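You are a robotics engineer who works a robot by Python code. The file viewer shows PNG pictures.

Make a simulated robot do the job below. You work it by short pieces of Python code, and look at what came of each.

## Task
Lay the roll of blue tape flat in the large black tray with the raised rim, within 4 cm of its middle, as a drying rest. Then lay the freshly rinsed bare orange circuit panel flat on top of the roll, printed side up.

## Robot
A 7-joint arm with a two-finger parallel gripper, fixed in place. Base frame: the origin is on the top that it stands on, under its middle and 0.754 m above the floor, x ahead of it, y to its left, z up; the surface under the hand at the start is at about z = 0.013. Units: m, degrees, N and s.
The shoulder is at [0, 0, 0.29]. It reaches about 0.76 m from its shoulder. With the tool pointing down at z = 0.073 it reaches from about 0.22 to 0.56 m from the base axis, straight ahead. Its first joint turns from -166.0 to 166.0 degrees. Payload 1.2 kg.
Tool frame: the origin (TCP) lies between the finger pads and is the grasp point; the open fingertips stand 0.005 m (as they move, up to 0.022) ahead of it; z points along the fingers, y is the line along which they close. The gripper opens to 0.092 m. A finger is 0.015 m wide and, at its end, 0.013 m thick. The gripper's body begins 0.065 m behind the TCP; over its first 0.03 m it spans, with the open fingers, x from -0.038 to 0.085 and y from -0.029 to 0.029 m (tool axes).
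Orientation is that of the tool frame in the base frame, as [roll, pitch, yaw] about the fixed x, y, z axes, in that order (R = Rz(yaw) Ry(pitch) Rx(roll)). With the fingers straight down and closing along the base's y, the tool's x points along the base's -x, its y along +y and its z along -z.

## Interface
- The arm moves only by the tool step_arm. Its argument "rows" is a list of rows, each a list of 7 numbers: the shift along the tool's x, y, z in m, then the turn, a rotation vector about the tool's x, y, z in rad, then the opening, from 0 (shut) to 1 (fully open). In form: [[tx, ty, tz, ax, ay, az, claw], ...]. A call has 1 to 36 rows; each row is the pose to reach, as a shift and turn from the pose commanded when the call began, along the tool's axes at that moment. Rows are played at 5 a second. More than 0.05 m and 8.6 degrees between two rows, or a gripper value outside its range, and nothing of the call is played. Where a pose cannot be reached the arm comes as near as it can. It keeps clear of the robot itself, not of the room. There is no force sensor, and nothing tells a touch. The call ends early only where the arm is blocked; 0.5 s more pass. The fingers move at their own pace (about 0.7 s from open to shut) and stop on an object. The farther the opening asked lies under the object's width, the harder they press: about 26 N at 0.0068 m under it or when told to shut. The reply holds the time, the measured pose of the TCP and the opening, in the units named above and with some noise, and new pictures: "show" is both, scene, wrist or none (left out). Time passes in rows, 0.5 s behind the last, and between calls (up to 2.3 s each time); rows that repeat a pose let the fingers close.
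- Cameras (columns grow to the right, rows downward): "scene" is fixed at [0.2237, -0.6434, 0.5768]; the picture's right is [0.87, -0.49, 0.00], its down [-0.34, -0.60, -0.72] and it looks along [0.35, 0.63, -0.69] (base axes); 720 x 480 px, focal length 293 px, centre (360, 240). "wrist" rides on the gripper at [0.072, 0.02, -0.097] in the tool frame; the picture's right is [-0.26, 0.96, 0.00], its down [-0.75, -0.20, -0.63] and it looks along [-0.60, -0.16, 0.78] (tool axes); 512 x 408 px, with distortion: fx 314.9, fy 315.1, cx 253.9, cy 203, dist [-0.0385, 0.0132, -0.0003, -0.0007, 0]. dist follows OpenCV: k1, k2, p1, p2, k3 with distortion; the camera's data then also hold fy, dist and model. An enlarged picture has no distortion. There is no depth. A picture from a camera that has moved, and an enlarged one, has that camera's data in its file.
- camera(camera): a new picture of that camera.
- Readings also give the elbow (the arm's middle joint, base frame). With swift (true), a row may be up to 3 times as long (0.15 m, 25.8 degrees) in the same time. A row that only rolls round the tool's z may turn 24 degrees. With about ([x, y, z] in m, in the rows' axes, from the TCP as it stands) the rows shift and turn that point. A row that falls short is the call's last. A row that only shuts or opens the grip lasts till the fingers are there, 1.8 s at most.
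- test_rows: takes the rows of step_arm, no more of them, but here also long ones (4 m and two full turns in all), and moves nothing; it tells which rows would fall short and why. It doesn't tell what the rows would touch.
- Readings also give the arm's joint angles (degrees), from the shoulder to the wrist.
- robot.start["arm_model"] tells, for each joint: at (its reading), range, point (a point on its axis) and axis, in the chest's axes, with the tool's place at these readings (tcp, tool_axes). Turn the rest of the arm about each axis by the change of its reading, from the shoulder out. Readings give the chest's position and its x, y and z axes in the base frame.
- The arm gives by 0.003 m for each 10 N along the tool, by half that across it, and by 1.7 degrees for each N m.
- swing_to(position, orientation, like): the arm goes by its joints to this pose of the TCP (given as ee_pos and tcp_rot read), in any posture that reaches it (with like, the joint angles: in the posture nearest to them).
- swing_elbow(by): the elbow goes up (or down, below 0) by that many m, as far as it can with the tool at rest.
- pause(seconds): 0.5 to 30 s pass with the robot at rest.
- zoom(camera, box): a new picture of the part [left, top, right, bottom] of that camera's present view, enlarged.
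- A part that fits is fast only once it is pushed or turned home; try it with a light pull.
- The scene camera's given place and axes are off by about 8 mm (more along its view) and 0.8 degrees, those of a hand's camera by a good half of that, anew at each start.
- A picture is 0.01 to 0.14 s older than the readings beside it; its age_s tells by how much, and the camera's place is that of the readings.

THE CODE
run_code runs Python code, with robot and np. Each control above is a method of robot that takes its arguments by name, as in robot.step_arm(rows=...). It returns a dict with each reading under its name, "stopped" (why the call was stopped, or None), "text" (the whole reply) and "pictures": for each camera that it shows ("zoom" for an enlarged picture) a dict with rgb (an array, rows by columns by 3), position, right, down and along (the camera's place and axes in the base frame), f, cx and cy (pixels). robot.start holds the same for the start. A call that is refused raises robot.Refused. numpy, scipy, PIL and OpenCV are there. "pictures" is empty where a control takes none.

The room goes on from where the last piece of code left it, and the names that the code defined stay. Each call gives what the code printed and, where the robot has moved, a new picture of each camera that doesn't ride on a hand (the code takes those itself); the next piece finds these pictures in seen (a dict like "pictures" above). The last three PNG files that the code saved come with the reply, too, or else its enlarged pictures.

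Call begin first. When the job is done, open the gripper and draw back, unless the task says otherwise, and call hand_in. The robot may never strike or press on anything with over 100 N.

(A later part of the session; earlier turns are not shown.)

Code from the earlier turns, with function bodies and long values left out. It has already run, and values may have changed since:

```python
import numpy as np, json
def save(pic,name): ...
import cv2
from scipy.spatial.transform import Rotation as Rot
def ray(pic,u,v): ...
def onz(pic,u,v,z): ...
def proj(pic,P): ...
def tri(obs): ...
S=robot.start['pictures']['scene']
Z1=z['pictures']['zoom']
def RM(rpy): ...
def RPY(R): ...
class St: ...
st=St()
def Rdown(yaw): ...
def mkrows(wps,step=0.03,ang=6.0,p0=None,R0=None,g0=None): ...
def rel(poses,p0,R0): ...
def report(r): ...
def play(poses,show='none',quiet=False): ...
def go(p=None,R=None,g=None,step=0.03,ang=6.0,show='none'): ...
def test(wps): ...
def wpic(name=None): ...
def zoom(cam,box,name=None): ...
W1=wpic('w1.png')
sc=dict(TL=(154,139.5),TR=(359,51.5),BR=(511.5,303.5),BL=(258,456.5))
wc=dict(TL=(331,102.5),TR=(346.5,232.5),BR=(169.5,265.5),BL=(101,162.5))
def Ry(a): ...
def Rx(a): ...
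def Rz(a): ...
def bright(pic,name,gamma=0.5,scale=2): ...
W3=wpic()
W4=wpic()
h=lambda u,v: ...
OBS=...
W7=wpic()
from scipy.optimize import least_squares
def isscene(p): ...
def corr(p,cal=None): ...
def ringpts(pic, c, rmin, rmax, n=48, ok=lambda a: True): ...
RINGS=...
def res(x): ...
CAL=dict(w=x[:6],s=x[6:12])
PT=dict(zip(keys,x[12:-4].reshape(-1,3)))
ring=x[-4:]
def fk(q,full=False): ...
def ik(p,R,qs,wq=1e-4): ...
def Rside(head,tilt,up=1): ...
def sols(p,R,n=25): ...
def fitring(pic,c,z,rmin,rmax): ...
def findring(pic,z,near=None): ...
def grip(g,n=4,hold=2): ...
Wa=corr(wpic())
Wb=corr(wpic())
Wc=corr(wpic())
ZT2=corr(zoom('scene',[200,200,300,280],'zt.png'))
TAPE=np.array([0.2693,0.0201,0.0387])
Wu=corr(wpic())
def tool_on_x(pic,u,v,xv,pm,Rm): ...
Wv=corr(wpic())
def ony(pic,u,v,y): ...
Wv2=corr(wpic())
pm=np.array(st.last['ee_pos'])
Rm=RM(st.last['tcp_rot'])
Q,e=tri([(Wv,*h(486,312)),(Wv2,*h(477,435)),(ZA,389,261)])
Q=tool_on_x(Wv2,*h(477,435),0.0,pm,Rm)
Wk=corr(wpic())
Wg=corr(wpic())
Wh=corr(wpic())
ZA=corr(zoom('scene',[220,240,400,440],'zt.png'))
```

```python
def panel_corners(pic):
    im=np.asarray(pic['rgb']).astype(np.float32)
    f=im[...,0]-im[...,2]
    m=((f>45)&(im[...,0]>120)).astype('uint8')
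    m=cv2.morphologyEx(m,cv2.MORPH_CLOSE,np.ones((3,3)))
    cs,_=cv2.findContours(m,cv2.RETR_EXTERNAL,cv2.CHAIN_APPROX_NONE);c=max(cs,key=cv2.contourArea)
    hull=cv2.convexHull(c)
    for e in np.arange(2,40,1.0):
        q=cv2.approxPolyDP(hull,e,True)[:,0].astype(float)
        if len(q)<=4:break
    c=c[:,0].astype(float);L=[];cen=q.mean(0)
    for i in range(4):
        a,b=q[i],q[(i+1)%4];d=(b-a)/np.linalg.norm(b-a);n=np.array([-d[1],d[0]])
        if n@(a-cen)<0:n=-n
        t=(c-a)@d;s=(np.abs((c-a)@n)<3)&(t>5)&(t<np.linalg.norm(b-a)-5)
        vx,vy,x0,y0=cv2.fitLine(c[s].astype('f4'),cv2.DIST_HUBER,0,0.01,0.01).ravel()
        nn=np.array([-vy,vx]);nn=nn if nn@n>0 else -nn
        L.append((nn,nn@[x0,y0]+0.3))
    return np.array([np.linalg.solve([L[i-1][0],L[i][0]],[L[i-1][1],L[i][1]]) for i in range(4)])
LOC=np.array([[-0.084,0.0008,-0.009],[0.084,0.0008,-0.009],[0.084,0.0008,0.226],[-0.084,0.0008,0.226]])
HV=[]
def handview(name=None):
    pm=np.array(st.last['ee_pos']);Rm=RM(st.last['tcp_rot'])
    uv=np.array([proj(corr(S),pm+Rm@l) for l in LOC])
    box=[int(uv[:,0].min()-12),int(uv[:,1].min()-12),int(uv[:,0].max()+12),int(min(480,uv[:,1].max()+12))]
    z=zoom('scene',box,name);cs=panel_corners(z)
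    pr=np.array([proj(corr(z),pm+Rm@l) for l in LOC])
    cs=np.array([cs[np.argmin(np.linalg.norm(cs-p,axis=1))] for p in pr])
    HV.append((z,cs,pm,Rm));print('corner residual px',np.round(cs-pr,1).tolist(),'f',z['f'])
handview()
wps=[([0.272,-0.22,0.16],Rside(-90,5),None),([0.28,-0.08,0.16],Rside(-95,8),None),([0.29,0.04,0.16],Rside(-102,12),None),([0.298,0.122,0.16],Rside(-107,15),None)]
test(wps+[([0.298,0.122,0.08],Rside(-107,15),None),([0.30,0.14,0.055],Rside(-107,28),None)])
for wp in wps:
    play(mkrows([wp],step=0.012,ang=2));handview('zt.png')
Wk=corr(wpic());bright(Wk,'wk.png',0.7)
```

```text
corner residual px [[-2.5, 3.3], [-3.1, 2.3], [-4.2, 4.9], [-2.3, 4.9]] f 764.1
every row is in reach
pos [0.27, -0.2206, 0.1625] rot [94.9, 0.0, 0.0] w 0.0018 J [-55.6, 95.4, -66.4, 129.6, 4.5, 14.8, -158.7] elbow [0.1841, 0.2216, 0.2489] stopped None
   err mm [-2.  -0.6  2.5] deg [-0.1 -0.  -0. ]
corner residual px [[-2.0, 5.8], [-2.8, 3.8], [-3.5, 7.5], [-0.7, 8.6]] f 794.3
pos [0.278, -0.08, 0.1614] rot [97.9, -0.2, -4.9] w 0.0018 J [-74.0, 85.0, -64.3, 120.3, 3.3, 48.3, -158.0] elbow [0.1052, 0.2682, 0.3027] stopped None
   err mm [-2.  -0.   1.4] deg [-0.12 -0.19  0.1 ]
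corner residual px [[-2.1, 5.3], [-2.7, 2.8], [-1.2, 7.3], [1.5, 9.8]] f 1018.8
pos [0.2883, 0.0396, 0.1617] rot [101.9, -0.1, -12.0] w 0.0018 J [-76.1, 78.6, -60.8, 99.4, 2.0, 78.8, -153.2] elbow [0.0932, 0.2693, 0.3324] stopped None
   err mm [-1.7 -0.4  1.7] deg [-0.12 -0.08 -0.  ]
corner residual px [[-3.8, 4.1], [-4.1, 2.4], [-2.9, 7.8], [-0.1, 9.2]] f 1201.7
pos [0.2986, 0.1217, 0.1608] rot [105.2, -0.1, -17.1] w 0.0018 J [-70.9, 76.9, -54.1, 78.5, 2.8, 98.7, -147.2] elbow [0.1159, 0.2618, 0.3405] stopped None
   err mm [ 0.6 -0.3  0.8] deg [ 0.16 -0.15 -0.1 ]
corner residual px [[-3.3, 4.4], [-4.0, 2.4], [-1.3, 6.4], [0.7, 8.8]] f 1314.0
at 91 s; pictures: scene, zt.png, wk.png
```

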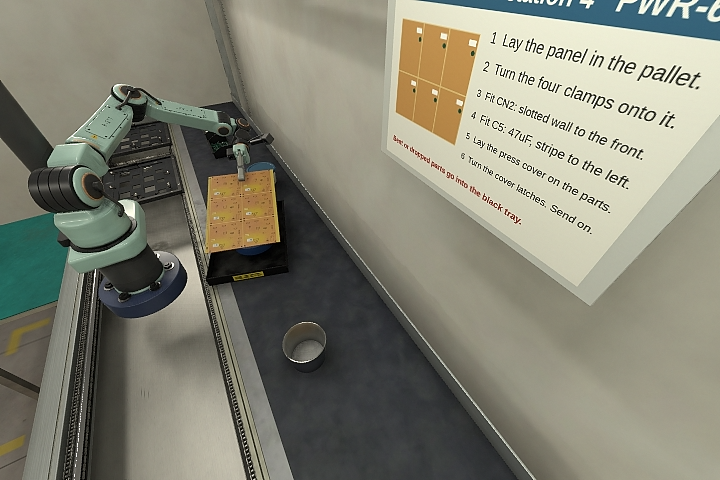

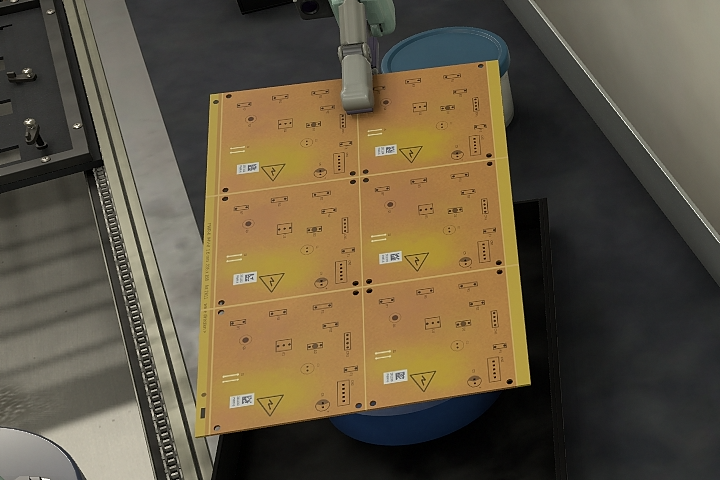

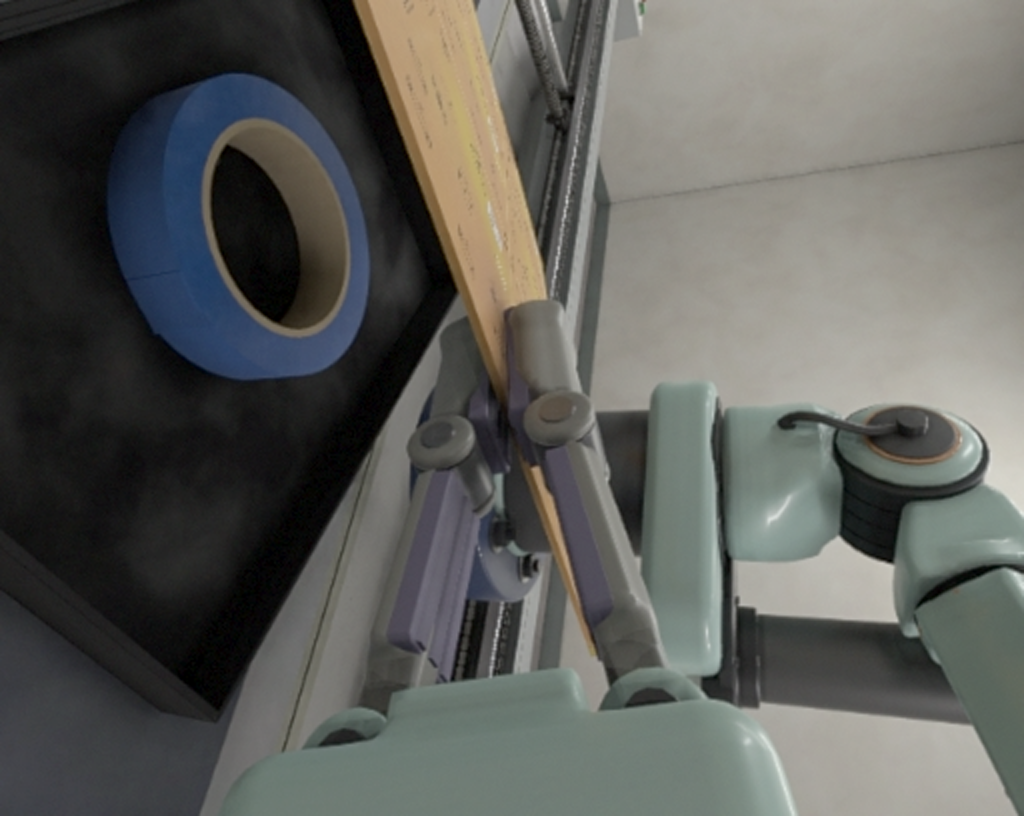

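```python
def uncorr(q,cal):
    x=cal['s'] if np.linalg.norm(np.array(q['position'])-S['position'])<0.03 else cal['w']
    M2=np.c_[q['right'],q['down'],q['along']];M=M2@Rot.from_rotvec(x[3:]).as_matrix().T
    p=dict(q);p['position']=q['position']-M@x[:3];p['right'],p['down'],p['along']=M.T;return p
CAL1=dict(CAL)
rW=uncorr(Wk,CAL1);rWu=uncorr(Wu,CAL1);rWv=uncorr(Wv,CAL1);rWv2=uncorr(Wv2,CAL1);rWc=uncorr(Wc,CAL1);rWb=uncorr(Wb,CAL1);rZT2=uncorr(ZT2,CAL1);rWa=uncorr(Wa,CAL1)
pmK=np.array(st.last['ee_pos']);RmK=RM(st.last['tcp_rot'])
O2={k:list(v) for k,v in OBS.items()}
O2['tB']+=[(rW,*h(218,721)),(rWc,*h(914,21))]
O2['tD']+=[(rWb,*h(170,605))]
O2['speck']+=[(rWc,*h(497,319))]
O2['pTL']+=[(rWv,*h(559,526)),(rWu,*h(558,442)),(rWv2,*h(569,659))]
O2['pBL']+=[(rWu,*h(610,233))]
R2=[(rWc,ringpts(rWc,h(519,270),34,58)),(rWb,ringpts(rWb,h(750,310),70,135,ok=lambda a:not(1.6<a<2.2))),(rZT2,ringpts(rZT2,(374,207),45,105)),(rW,ringpts(rW,h(277,227),28,62))]
keys2=list(O2)
def res2(x):
    cal=dict(w=x[:6],s=x[6:12]);n=3*len(keys2);P=x[12:12+n].reshape(-1,3);c=x[12+n:16+n];c2=x[16+n:19+n];hp=x[19+n:];out=[]
    for k,Pk in zip(keys2,P):
        for pic,u,v in O2[k]:
            out+=list((proj(corr(pic,cal),Pk)-[u,v])/(0.7*max(1,pic['f']/600)))
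    for RR,cc in((RINGS,c[:3]),(R2,c2)):
      for pic,pts in RR:
        pc=corr(pic,cal)
        for u,v in pts[::3]:
            Q=onz(pc,u,v,cc[2]); out.append((np.linalg.norm(Q[:2]-cc[:2])-c[3])/0.0015)
    L=LOC@Rot.from_rotvec(hp[3:]).as_matrix().T+hp[:3]
    for z,cs,pm,Rm in HV:
        zc=corr(z,cal)
        for l,uv in zip(L,cs): out+=list((proj(zc,pm+Rm@l)-uv)/(z['f']/600))
    pc=corr(rW,cal)
    out+=list((proj(pc,pmK+RmK@L[0])-h(597,654))/1.5)
    for u,v in[(367,0),(505,385)]:
        o,d=ray(pc,*h(u,v));a=pmK+RmK@L[0];e=RmK@(L[1]-L[0]);nn=np.cross(d,e);out.append((a-o)@nn/np.linalg.norm(nn)/0.0003)
    out+=[hp[1]/0.0003,hp[5]/0.005,hp[3]/0.01]
    d=dict(zip(keys2,P))
    for a,b,Ln in[('pTL','pTR',.168),('pBL','pBR',.168),('pTL','pBL',.235),('pTR','pBR',.235)]:
        out.append((np.linalg.norm(d[a]-d[b])-Ln)/0.0005)
    for k in['tB','tC','tD']: out.append((d[k][2]-d['tA'][2])/0.0005)
    for k in['pTR','pBL','pBR']: out.append((d[k][2]-d['pTL'][2])/0.0005)
    out+=list(x[:3]/0.003)+list(x[3:6]/np.radians(0.35))+list(x[6:9]/0.007)+list(x[9:12]/np.radians(0.6))
    return np.array(out)
x0=np.r_[CAL['w'],CAL['s'],np.concatenate([PT[k] for k in keys2]),ring,TAPE,np.zeros(6)]
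sol2=least_squares(res2,x0,loss='soft_l1',x_scale=0.01,max_nfev=40);x=sol2.x;n=3*len(keys2)
CAL2=dict(w=x[:6],s=x[6:12])
print('wrist',x[:3],np.degrees(x[3:6]),'scene',x[6:9],np.degrees(x[9:12]),'med',np.median(np.abs(sol2.fun)),'n>3',np.sum(np.abs(sol2.fun)>3),len(sol2.fun))
PT2=dict(zip(keys2,x[12:12+n].reshape(-1,3)))
for k in keys2: print(k,PT2[k],[np.round(proj(corr(p,CAL2),PT2[k])-[u,v],1).tolist() for p,u,v in O2[k]])
print('ring0',x[12+n:16+n],'ring in tray',x[16+n:19+n],'hand',x[19+n:22+n],np.degrees(x[22+n:]))
# tub lid centre
print('tub lid',tri([(corr(W4,CAL2),*h(497,507)),(corr(W3,CAL2),*h(922,372)),(corr(S,CAL2),261.2,169.2),(corr(W7,CAL2),*h(544,655))]))
```

```text
wrist [-0.001  -0.0012 -0.0037] [-0.3317  0.2284  0.3773] scene [ 0.0022 -0.0077 -0.0003] [-0.0583  0.4839  0.57  ] med 0.30625646601152345 n>3 0 280
tA [ 0.1313 -0.0791  0.0383] [[-0.8, -0.6], [1.0, 0.6], [0.3, 1.8], [0.0, -0.7]]
tB [0.2126 0.187  0.0384] [[-0.8, -0.7], [0.8, -0.3], [1.1, 0.1], [0.2, 1.4], [-0.1, -1.0], [0.2, 0.1]]
tC [0.3953 0.1304 0.0381] [[0.3, 0.3], [-0.0, 0.5], [0.2, 0.8], [-0.2, 0.1], [-0.6, 0.3]]
tD [ 0.3137 -0.1368  0.0382] [[-1.1, -0.6], [-0.1, 0.5], [-0.5, 0.1], [-0.2, -0.2], [0.3, 0.3]]
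speck [0.2937 0.0011 0.0168] [[-0.9, -0.9], [0.5, 0.0], [-0.1, 0.6], [-0.1, -0.3], [-0.4, 0.4], [0.4, -0.5], [-0.6, -0.6]]
pTL [ 0.1864 -0.2425  0.074 ] [[0.6, 1.1], [-1.2, -0.5], [-0.0, 0.3], [-0.5, 1.6], [1.3, 0.5], [-1.6, -1.0]]
pTR [ 0.3543 -0.2432  0.0741] [[0.2, 0.0], [-0.2, -0.1], [0.4, 0.3], [0.4, 0.3]]
pBR [ 0.3537 -0.4782  0.0739] [[0.4, 0.7], [-0.2, 0.2]]
pBL [ 0.1858 -0.4776  0.0736] [[-0.2, 0.5], [-0.3, -0.3], [0.4, 0.4]]
ring0 [0.2508 0.4591 0.0372 0.0413] ring in tray [0.2686 0.0201 0.0406] hand [-0.0023 -0.0001  0.0001] [ 0.9819  0.0816 -0.0277]
tub lid (array([0.3796, 0.3024, 0.0643]), [array([0.7, 0.4]), array([-1.8,  1.6]), array([-0.4,  0.5]), array([0.8, 1.4])])
at 91 s; pictures: none, as the robot has not moved
```

```python
CAL=CAL2;PT=PT2
TC=(PT['tA']+PT['tB']+PT['tC']+PT['tD'])/4
ul=(PT['tB']-PT['tA']+PT['tC']-PT['tD']);ul[2]=0;ul/=np.linalg.norm(ul);us=np.array([ul[1],-ul[0],0])
HEAD=np.degrees(np.arctan2(-ul[1],-ul[0]));TAPE=x[16+n:19+n].copy();hp=x[19+n:].copy()
LOC=LOC@Rot.from_rotvec(hp[3:]).as_matrix().T+hp[:3]
def stz(P): d=np.array(P)-TC;return np.array([d@ul,d@us,P[2]])
def xyz(s,t,z): P=TC+s*ul+t*us;P[2]=z;return P
print('head',HEAD,'tape stz',stz(TAPE))
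SP=stz(TAPE)[0]-0.056;ZP=0.040;RAD=0.1115-SP;TT=0.0033
def pose(phi,theta,depth,wd,dz=0,ds=0):
    # panel's near bottom edge on the lower pad, `depth` behind the fingertip
    R=Rside(HEAD,theta);f=np.radians(phi)
    E=xyz(SP+RAD*np.cos(f)+ds,TT,ZP+RAD*np.sin(f)+dz)
    return (E-R@np.array([0,-wd/2,0.022-depth]),R)
P1=pose(15,14,0.031,0.0016)
plan=[(*P1,0),(*pose(11.5,14,0.031,0.022),0.24),(*pose(8,26,0.024,0.022),None),(*pose(4,38,0.010,0.022),None),(*pose(0,40,0.006,0.022),None),(*pose(0,40,-0.03,0.022),None)]
test(plan)
for p,R,g in plan:
    q,e=ik(p,R,np.array(st.last['joint angles']));F=fk(q,True);print(stz(p),np.round(q),round(e,5),'j5',F[2][4],'j6',F[2][5])
r=go(P1[0]+[0,0,0.015],P1[1],step=0.008,ang=1)
Wk=corr(wpic());bright(Wk,'wk.png',0.6)
ZA=zoom('scene',[190,180,320,290]);bright(ZA,'zt.png',0.6,1.5)
pm=np.array(r['ee_pos']);Rm=RM(r['tcp_rot']);print([stz(pm+Rm@l) for l in LOC])
cs=panel_corners(ZA);print(cs,[proj(corr(ZA),pm+Rm@l) for l in LOC])
```

```text
head -106.98330621001921 tape stz [-0.0035  0.0067  0.0406]
every row is in reach
[0.0967 0.0033 0.0829] [ -66.   85.  -43.   72.    7.   96. -142.] 0.0 j5 [0.3058 0.2979 0.1612] j6 [0.3501 0.2988 0.1303]
[0.0967 0.0033 0.0826] [ -66.   85.  -43.   72.    7.   96. -142.] 0.0 j5 [0.3058 0.2978 0.1609] j6 [0.3501 0.2988 0.13  ]
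[0.1032 0.0033 0.0728] [ -62.   76.  -36.   78.    7.   86. -137.] 0.0 j5 [0.3065 0.2906 0.1934] j6 [0.3479 0.2916 0.1587]
[0.1138 0.0033 0.068 ] [ -54.   68.  -16.   81.   40.   75. -157.] 2e-05 j5 [0.2984 0.2936 0.2136] j6 [0.3447 0.2809 0.1887]
[0.1167 0.0033 0.0587] [ -52.   67.  -15.   82.   37.   73. -154.] 1e-05 j5 [0.2994 0.2909 0.2127] j6 [0.3443 0.2796 0.1847]
[0.1443 0.0033 0.0819] [ -59.   67.  -29.   78.    7.   81. -133.] 0.0 j5 [0.3119 0.2985 0.243 ] j6 [0.3523 0.306  0.2078]
pos [0.2937, 0.1164, 0.0995] rot [104.1, 0.2, -17.1] w 0.0018 J [-66.9, 82.4, -45.3, 75.0, 5.1, 96.4, -141.6] elbow [0.1348, 0.2588, 0.3081] stopped None
   err mm [-0.9 -0.5  1.6] deg [ 0.15  0.16 -0.12]
[array([ 0.1044, -0.0837,  0.1028]), array([0.1043, 0.0843, 0.1022]), array([-0.1226,  0.0839,  0.0411]), array([-0.1225, -0.0841,  0.0417])]
[[451.6661  40.5536]
 [481.5555 349.3624]
 [170.9638 400.3365]
 [184.6923  73.9803]] [array([184.3873,  75.2286]), array([451.5643,  42.3582]), array([481.6362, 351.3442]), array([170.9101, 401.8532])]
at 93 s; pictures: scene, wk.png, zt.png
```

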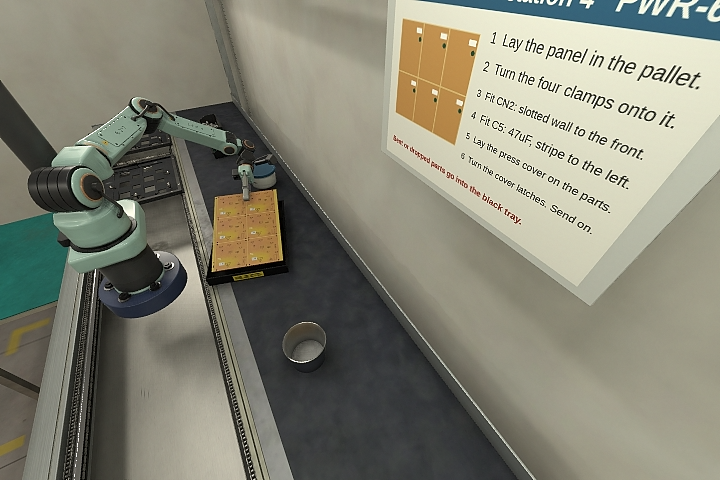

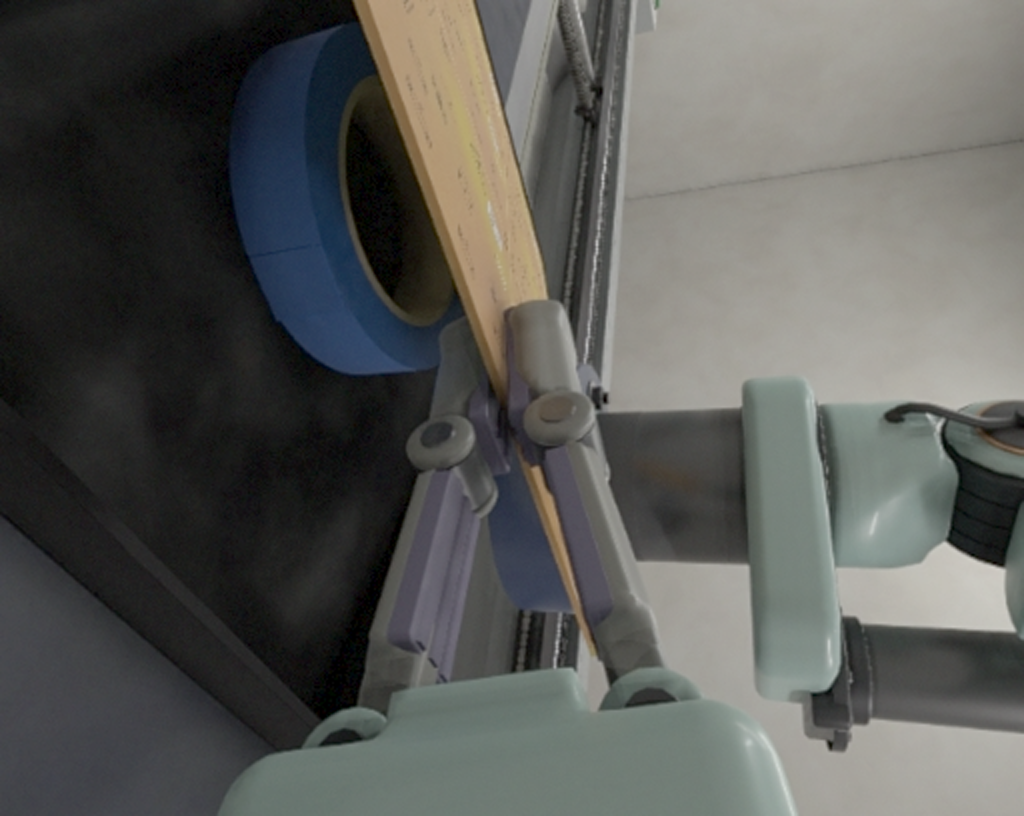

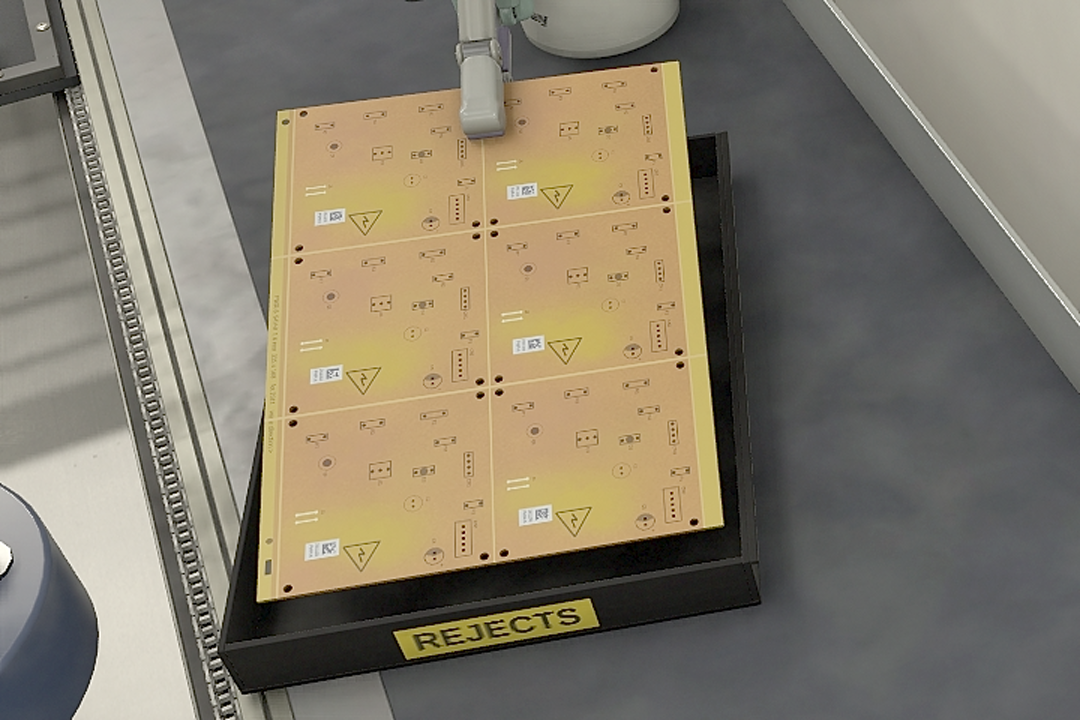

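```python
def far_edge(pic):
    im=np.asarray(pic['rgb']).astype(np.float32);f=im[...,0]-im[...,2];out=[]
    for v in (20,60,100,130):
        row=f[v-2:v+3].mean(0);i=np.where(row[170:300]>35)[0][-1]+170
        out.append(i+(row[i]-35)/(row[i]-row[i+1]))
    return np.round(out,2)
print(far_edge(Wk))
BIAS=np.array([0.0007,0.0003,-0.0012])
for dz in (0.006,0.003,0.0005):
    r=go(P1[0]+BIAS+[0,0,dz],step=0.003)
    Wk=corr(wpic());print(dz,far_edge(Wk))
bright(Wk,'wk.png',0.6)
ZA=zoom('scene',[190,130,320,290]);bright(ZA,'zt.png',0.6,1.5)
```

```text
[241.53 252.02 262.75 270.52]
pos [0.2936, 0.117, 0.0891] rot [104.1, 0.2, -17.1] w 0.0018 J [-66.0, 83.6, -44.1, 73.5, 5.4, 96.4, -140.7] elbow [0.1393, 0.2555, 0.3025] stopped None
   err mm [-1.7 -0.2  1.4] deg [ 0.15  0.16 -0.12]
0.006 [241.76 252.19 262.8  270.73]
pos [0.293, 0.1181, 0.0867] rot [104.1, 0.2, -17.1] w 0.0018 J [-65.8, 83.9, -43.7, 73.0, 5.4, 96.4, -140.4] elbow [0.1413, 0.2582, 0.2997] stopped None
   err mm [-2.3  0.9  2. ] deg [ 0.15  0.16 -0.12]
0.003 [241.79 252.23 262.86 270.72]
pos [0.2947, 0.1154, 0.084] rot [104.1, 0.2, -17.1] w 0.0018 J [-65.5, 84.3, -43.3, 72.8, 5.5, 96.1, -140.2] elbow [0.1391, 0.2571, 0.2977] stopped None
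   err mm [-0.6 -1.8  1.8] deg [ 0.15  0.16 -0.12]
0.0005 [242.01 252.4  263.08 270.92]
at 95 s; pictures: scene, wk.png, zt.png
```

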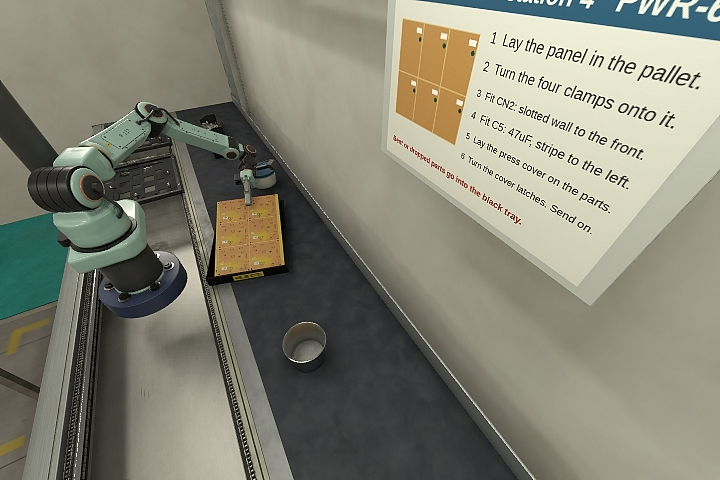

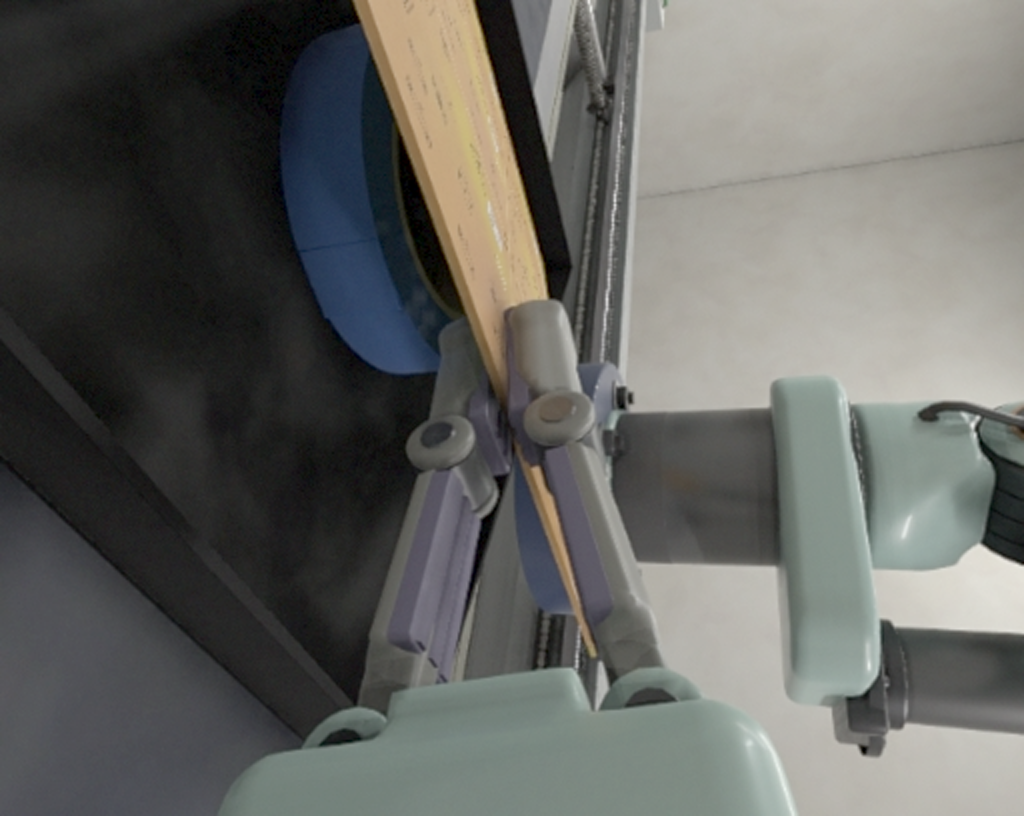

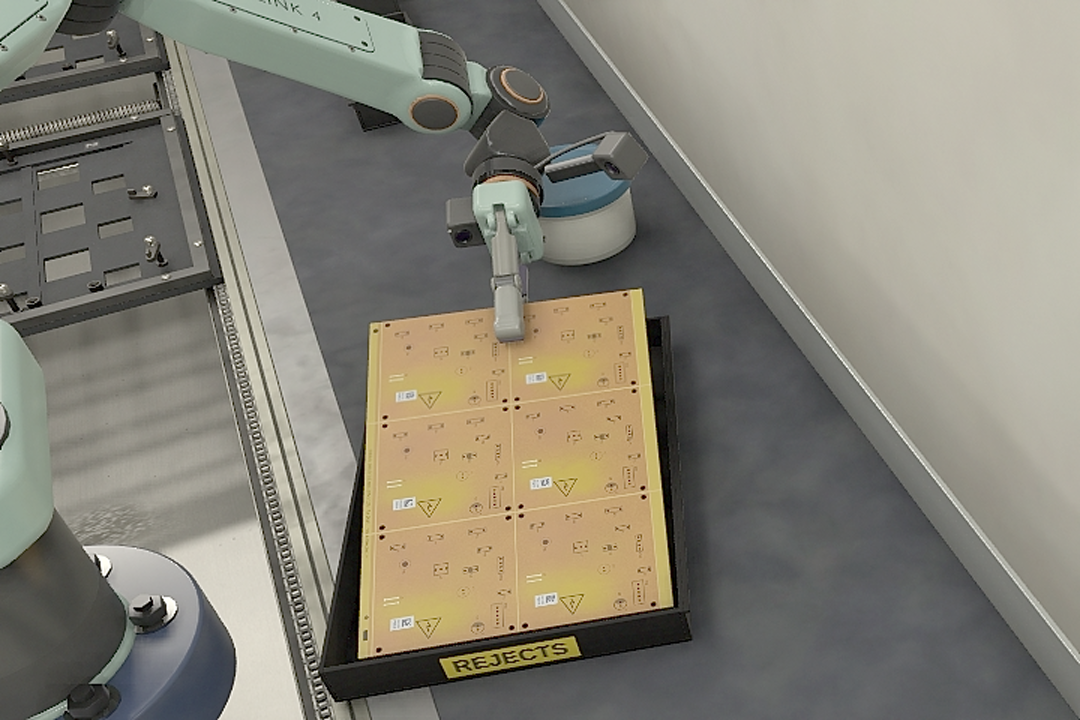

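```python
r=go(P1[0]+BIAS+[0,0,-0.0007],step=0.003)
print(far_edge(corr(wpic())))
grip(0.24,7,2)
Wk=corr(wpic());bright(Wk,'wk.png',0.6)
ZA=zoom('scene',[190,170,320,290]);bright(ZA,'zt.png',0.6,1.5)
pm=np.array(st.last['ee_pos']);Rm=RM(st.last['tcp_rot'])
print(tool_on_x(Wk,*h(470,430),-0.002,pm,Rm))
```

```text
pos [0.294, 0.1165, 0.0835] rot [103.9, 0.2, -17.1] w 0.0018 J [-65.4, 84.6, -43.3, 72.5, 5.5, 96.3, -140.1] elbow [0.1402, 0.2566, 0.2959] stopped None
   err mm [-1.3 -0.7  2.5] deg [-0.04  0.22 -0.12]
[242.53 253.01 263.62 271.36]
pos [0.294, 0.1164, 0.083] rot [103.9, 0.2, -17.1] w 0.0225 J [-65.4, 84.6, -43.2, 72.5, 5.5, 96.3, -140.0] elbow [0.1386, 0.2558, 0.2975] stopped None
   err mm [-1.3 -0.8  2. ] deg [-0.04  0.22 -0.12]
[-0.002  -0.0103 -0.0054]
at 98 s; pictures: scene, wk.png, zt.png
```

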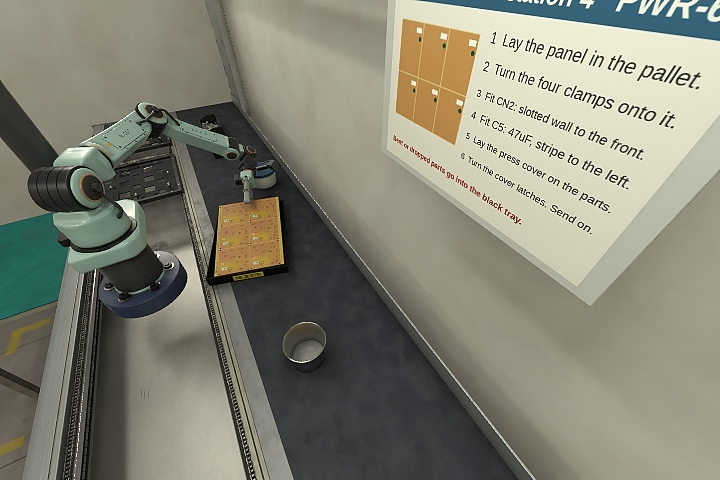

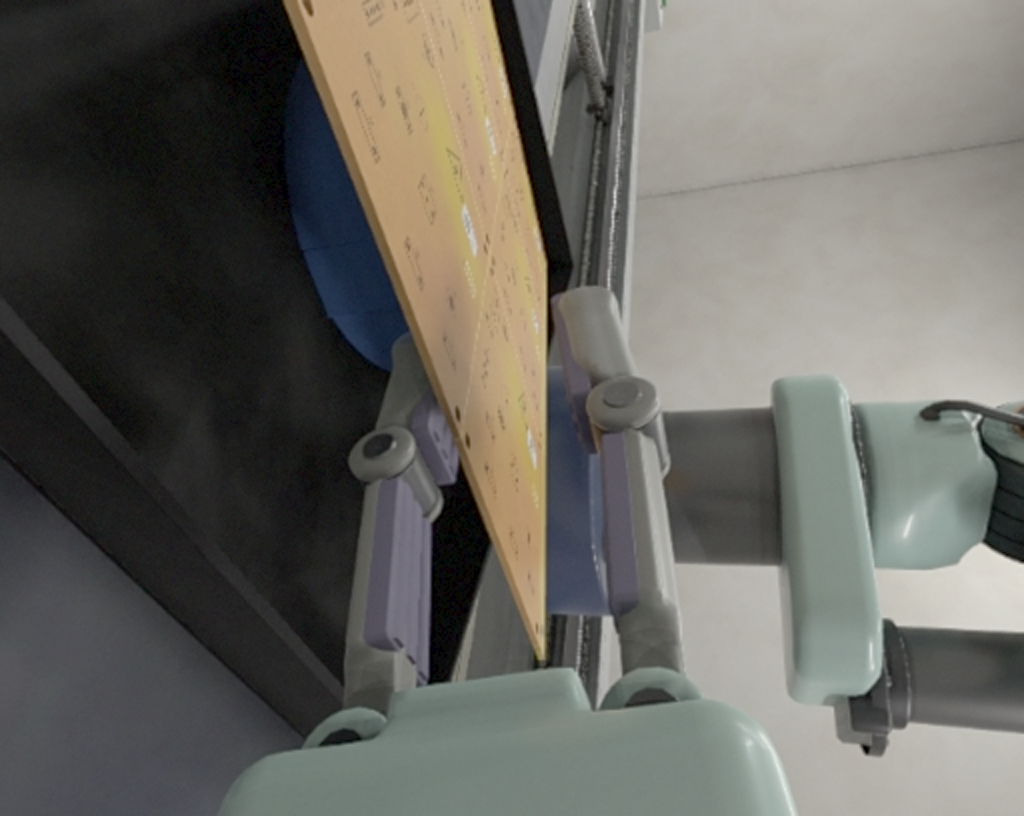

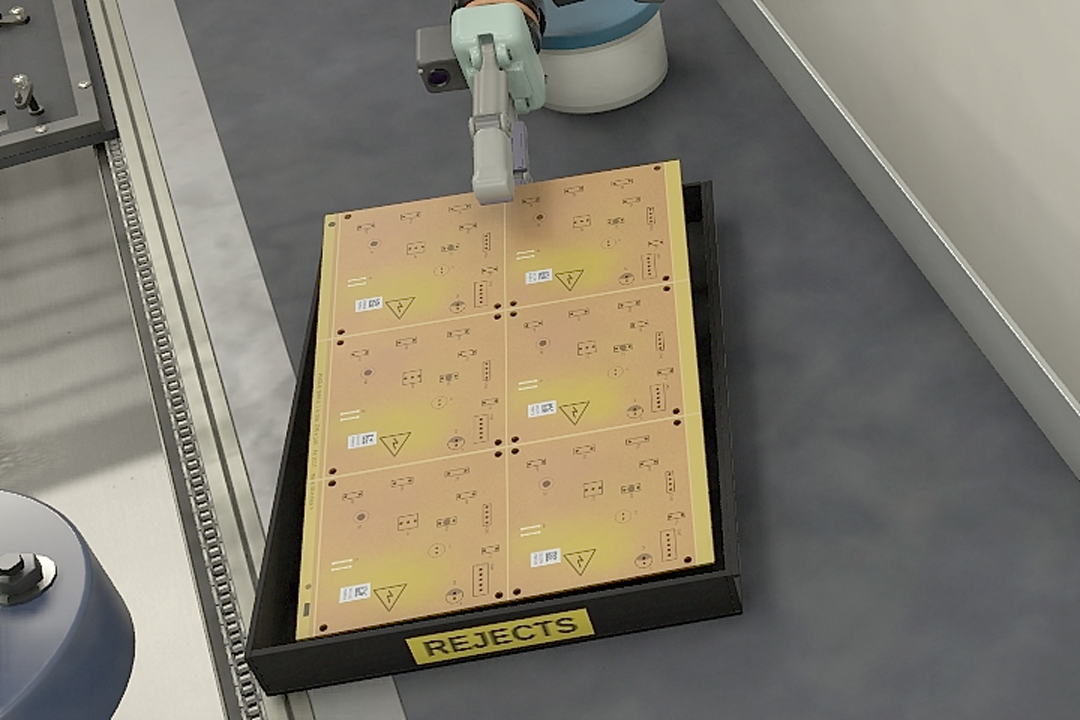

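```python
def arc(a,b,n,g=0.24,**k):
    out=[]
    for i in range(1,n+1):
        v=np.array(a)+(np.array(b)-np.array(a))*i/n
        p,R=pose(*v,0.0225,**k);out.append((p+BIAS,R,g))
    return out
def look():
    global Wk,ZA
    Wk=corr(wpic());bright(Wk,'wk.png',0.6)
    ZA=zoom('scene',[195,180,310,290]);bright(ZA,'zt.png',0.6,1.5)
    cs=panel_corners(ZA);zc=corr(ZA)
    def f(v):
        R=Rside(HEAD,0)@Rot.from_rotvec(v[3:]).as_matrix();c=xyz(*v[:3])
        L=np.array([[-0.084,0,-0.1175],[0.084,0,-0.1175],[0.084,0,0.1175],[-0.084,0,0.1175]])
        pr=np.array([proj(zc,c+R@l) for l in L])
        return np.concatenate([cs[np.argmin(np.linalg.norm(cs-p,axis=1))]-p for p in pr])
    s=least_squares(f,[-0.006,0,0.05,0.08,0,0],x_scale=0.01)
    print('panel centre s,t,z',s.x[:3],'pitch,yaw,roll',np.degrees(s.x[3:]),'res',np.abs(s.fun).max().round(2))
look()
play(arc((11.5,14,0.031),(8,26,0.026),14))
look()
```

```text
panel centre s,t,z [-0.009   0.0011  0.0515] pitch,yaw,roll [10.846  -0.3382  2.2214] res 0.04
pos [0.2957, 0.1209, 0.0719] rot [115.9, 0.0, -17.1] w 0.0225 J [-62.5, 75.9, -36.0, 78.7, 7.1, 85.9, -136.6] elbow [0.1474, 0.2482, 0.3371] stopped None
   err mm [-1.  -0.7  0.9] deg [-0.1   0.03 -0.12]
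panel centre s,t,z [-0.0089  0.001   0.0484] pitch,yaw,roll [ 7.3949 -0.2127  1.5677] res 0.06
at 101 s; pictures: scene, wk.png, zt.png
```

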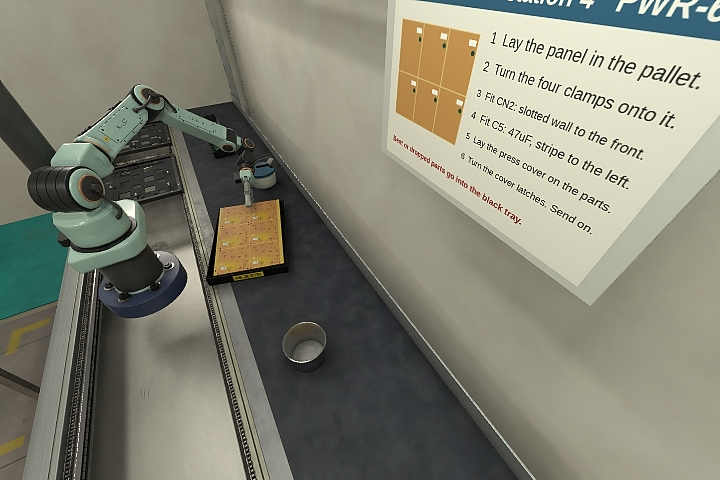

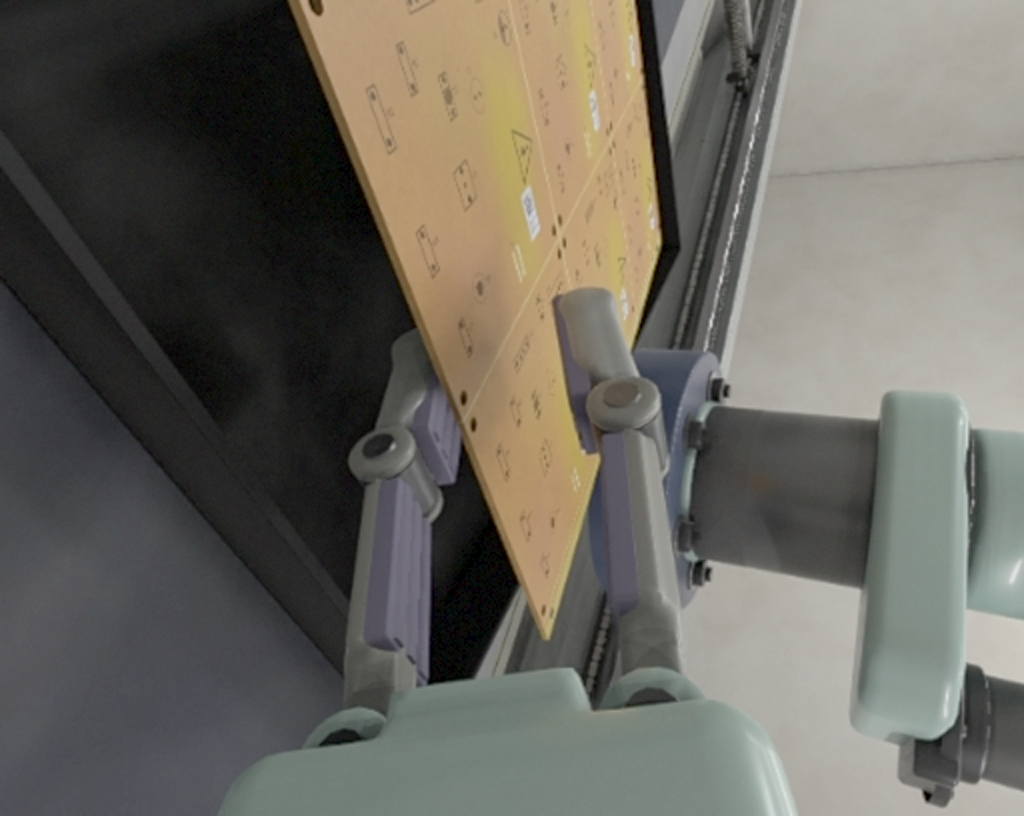

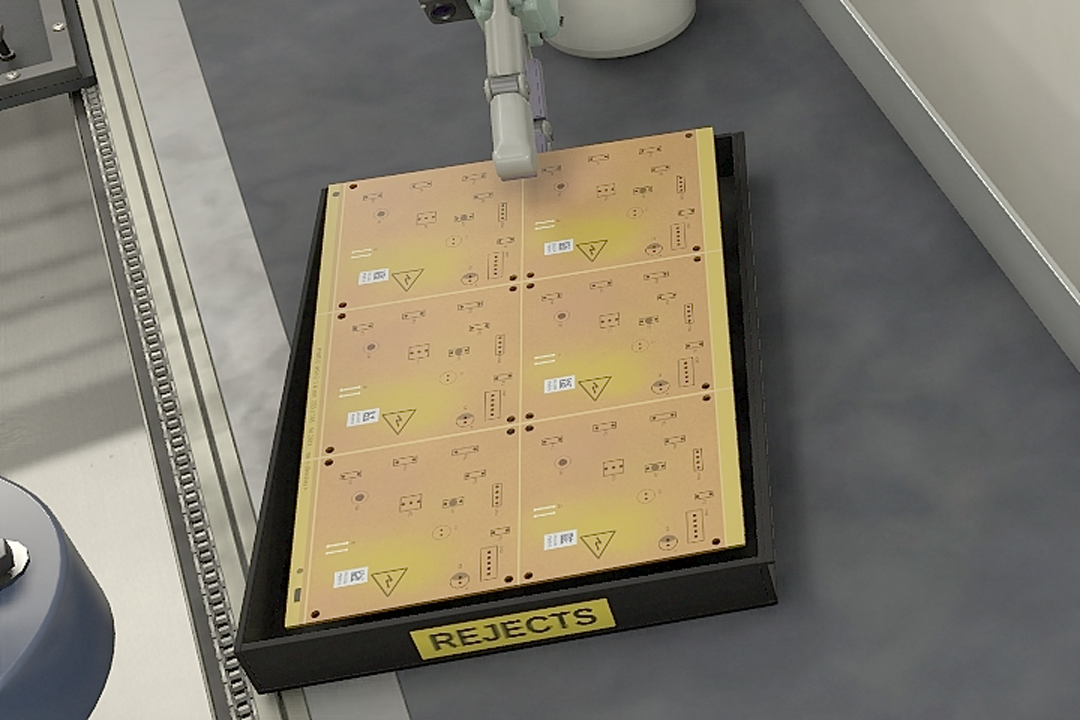

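```python
play(arc((8,26,0.026),(4,38,0.016),16))
look()
pm=np.array(st.last['ee_pos']);Rm=RM(st.last['tcp_rot'])
for nme,l in dict(tip_top=[0,-0.011,0.022],tip_bot=[0,-0.024,0.022],mid=[0,-0.024,0.0],knuckle_bot=[0,-0.027,-0.019]).items(): print(nme,stz(pm+Rm@np.array(l)))
```

```text
pos [0.2974, 0.1278, 0.0645] rot [127.9, 0.0, -17.1] w 0.0225 J [-59.0, 67.7, -29.7, 85.1, 6.4, 75.2, -133.3] elbow [0.1548, 0.2314, 0.3716] stopped None
   err mm [-1.5 -1.   1.2] deg [-0.1   0.03 -0.12]
panel centre s,t,z [-0.0089  0.0008  0.0447] pitch,yaw,roll [3.1488 0.0317 0.7624] res 0.1
tip_top [0.0974 0.0028 0.0423]
tip_bot [0.1053 0.0028 0.032 ]
mid [0.1227 0.0028 0.0456]
knuckle_bot [0.1395 0.0029 0.0549]
at 105 s; pictures: scene, wk.png, zt.png
```

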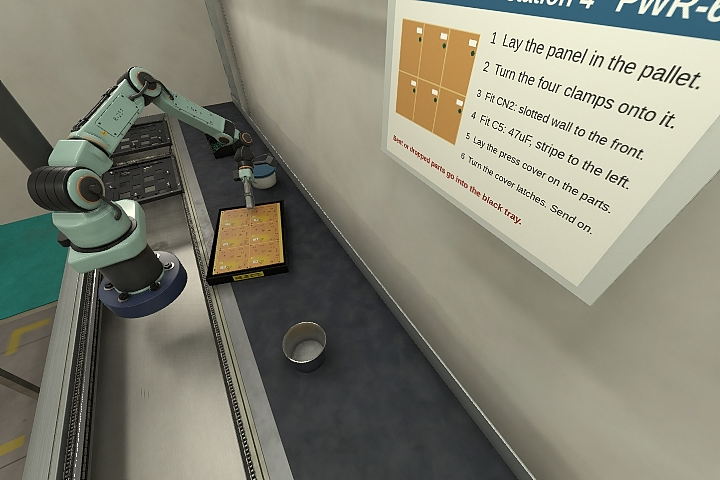

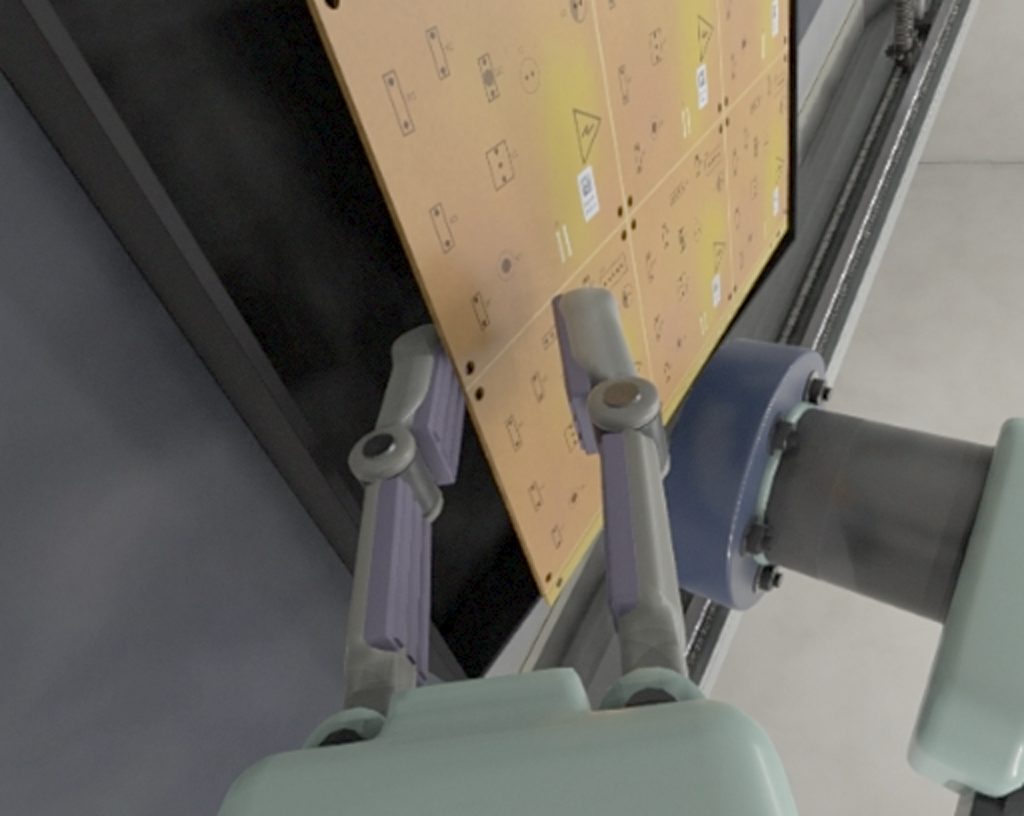

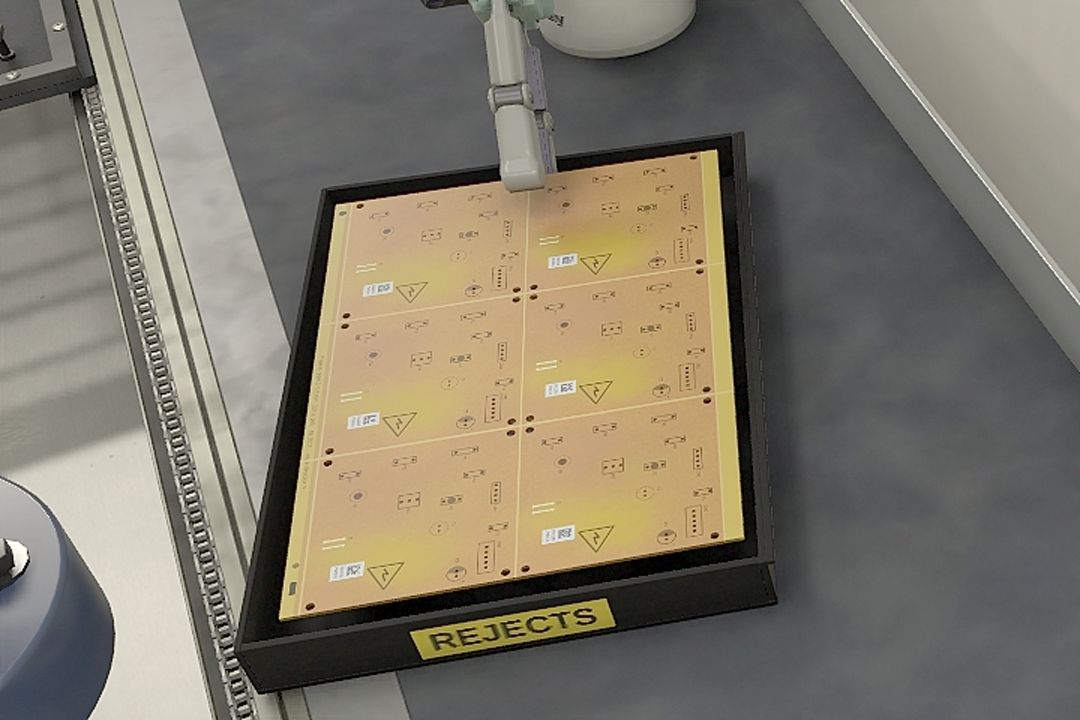

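```python
play(arc((4,38,0.016),(-0.2,42,0.011),12))
look()
pm=np.array(st.last['ee_pos']);Rm=RM(st.last['tcp_rot'])
for nme,l in dict(tip_top=[0,-0.011,0.022],tip_bot=[0,-0.024,0.022],mid=[0,-0.024,0.0],knuckle_bot=[0,-0.027,-0.019]).items(): print(nme,stz(pm+Rm@np.array(l)))
```

```text
pos [0.2999, 0.1315, 0.0551] rot [132.2, 0.0, -17.1] w 0.0225 J [-56.1, 65.6, -24.7, 86.8, 11.0, 70.7, -135.1] elbow [0.1605, 0.2213, 0.3852] stopped None
   err mm [ 0.1 -0.5  1.2] deg [ 0.19 -0.06 -0.12]
panel centre s,t,z [-0.0091  0.0008  0.0421] pitch,yaw,roll [0.024  0.0526 0.1859] res 0.08
tip_top [0.1033 0.0041 0.0322]
tip_bot [0.112  0.0041 0.0225]
mid [0.1283 0.0041 0.0373]
knuckle_bot [0.1444 0.0042 0.0479]
at 108 s; pictures: scene, wk.png, zt.png
```

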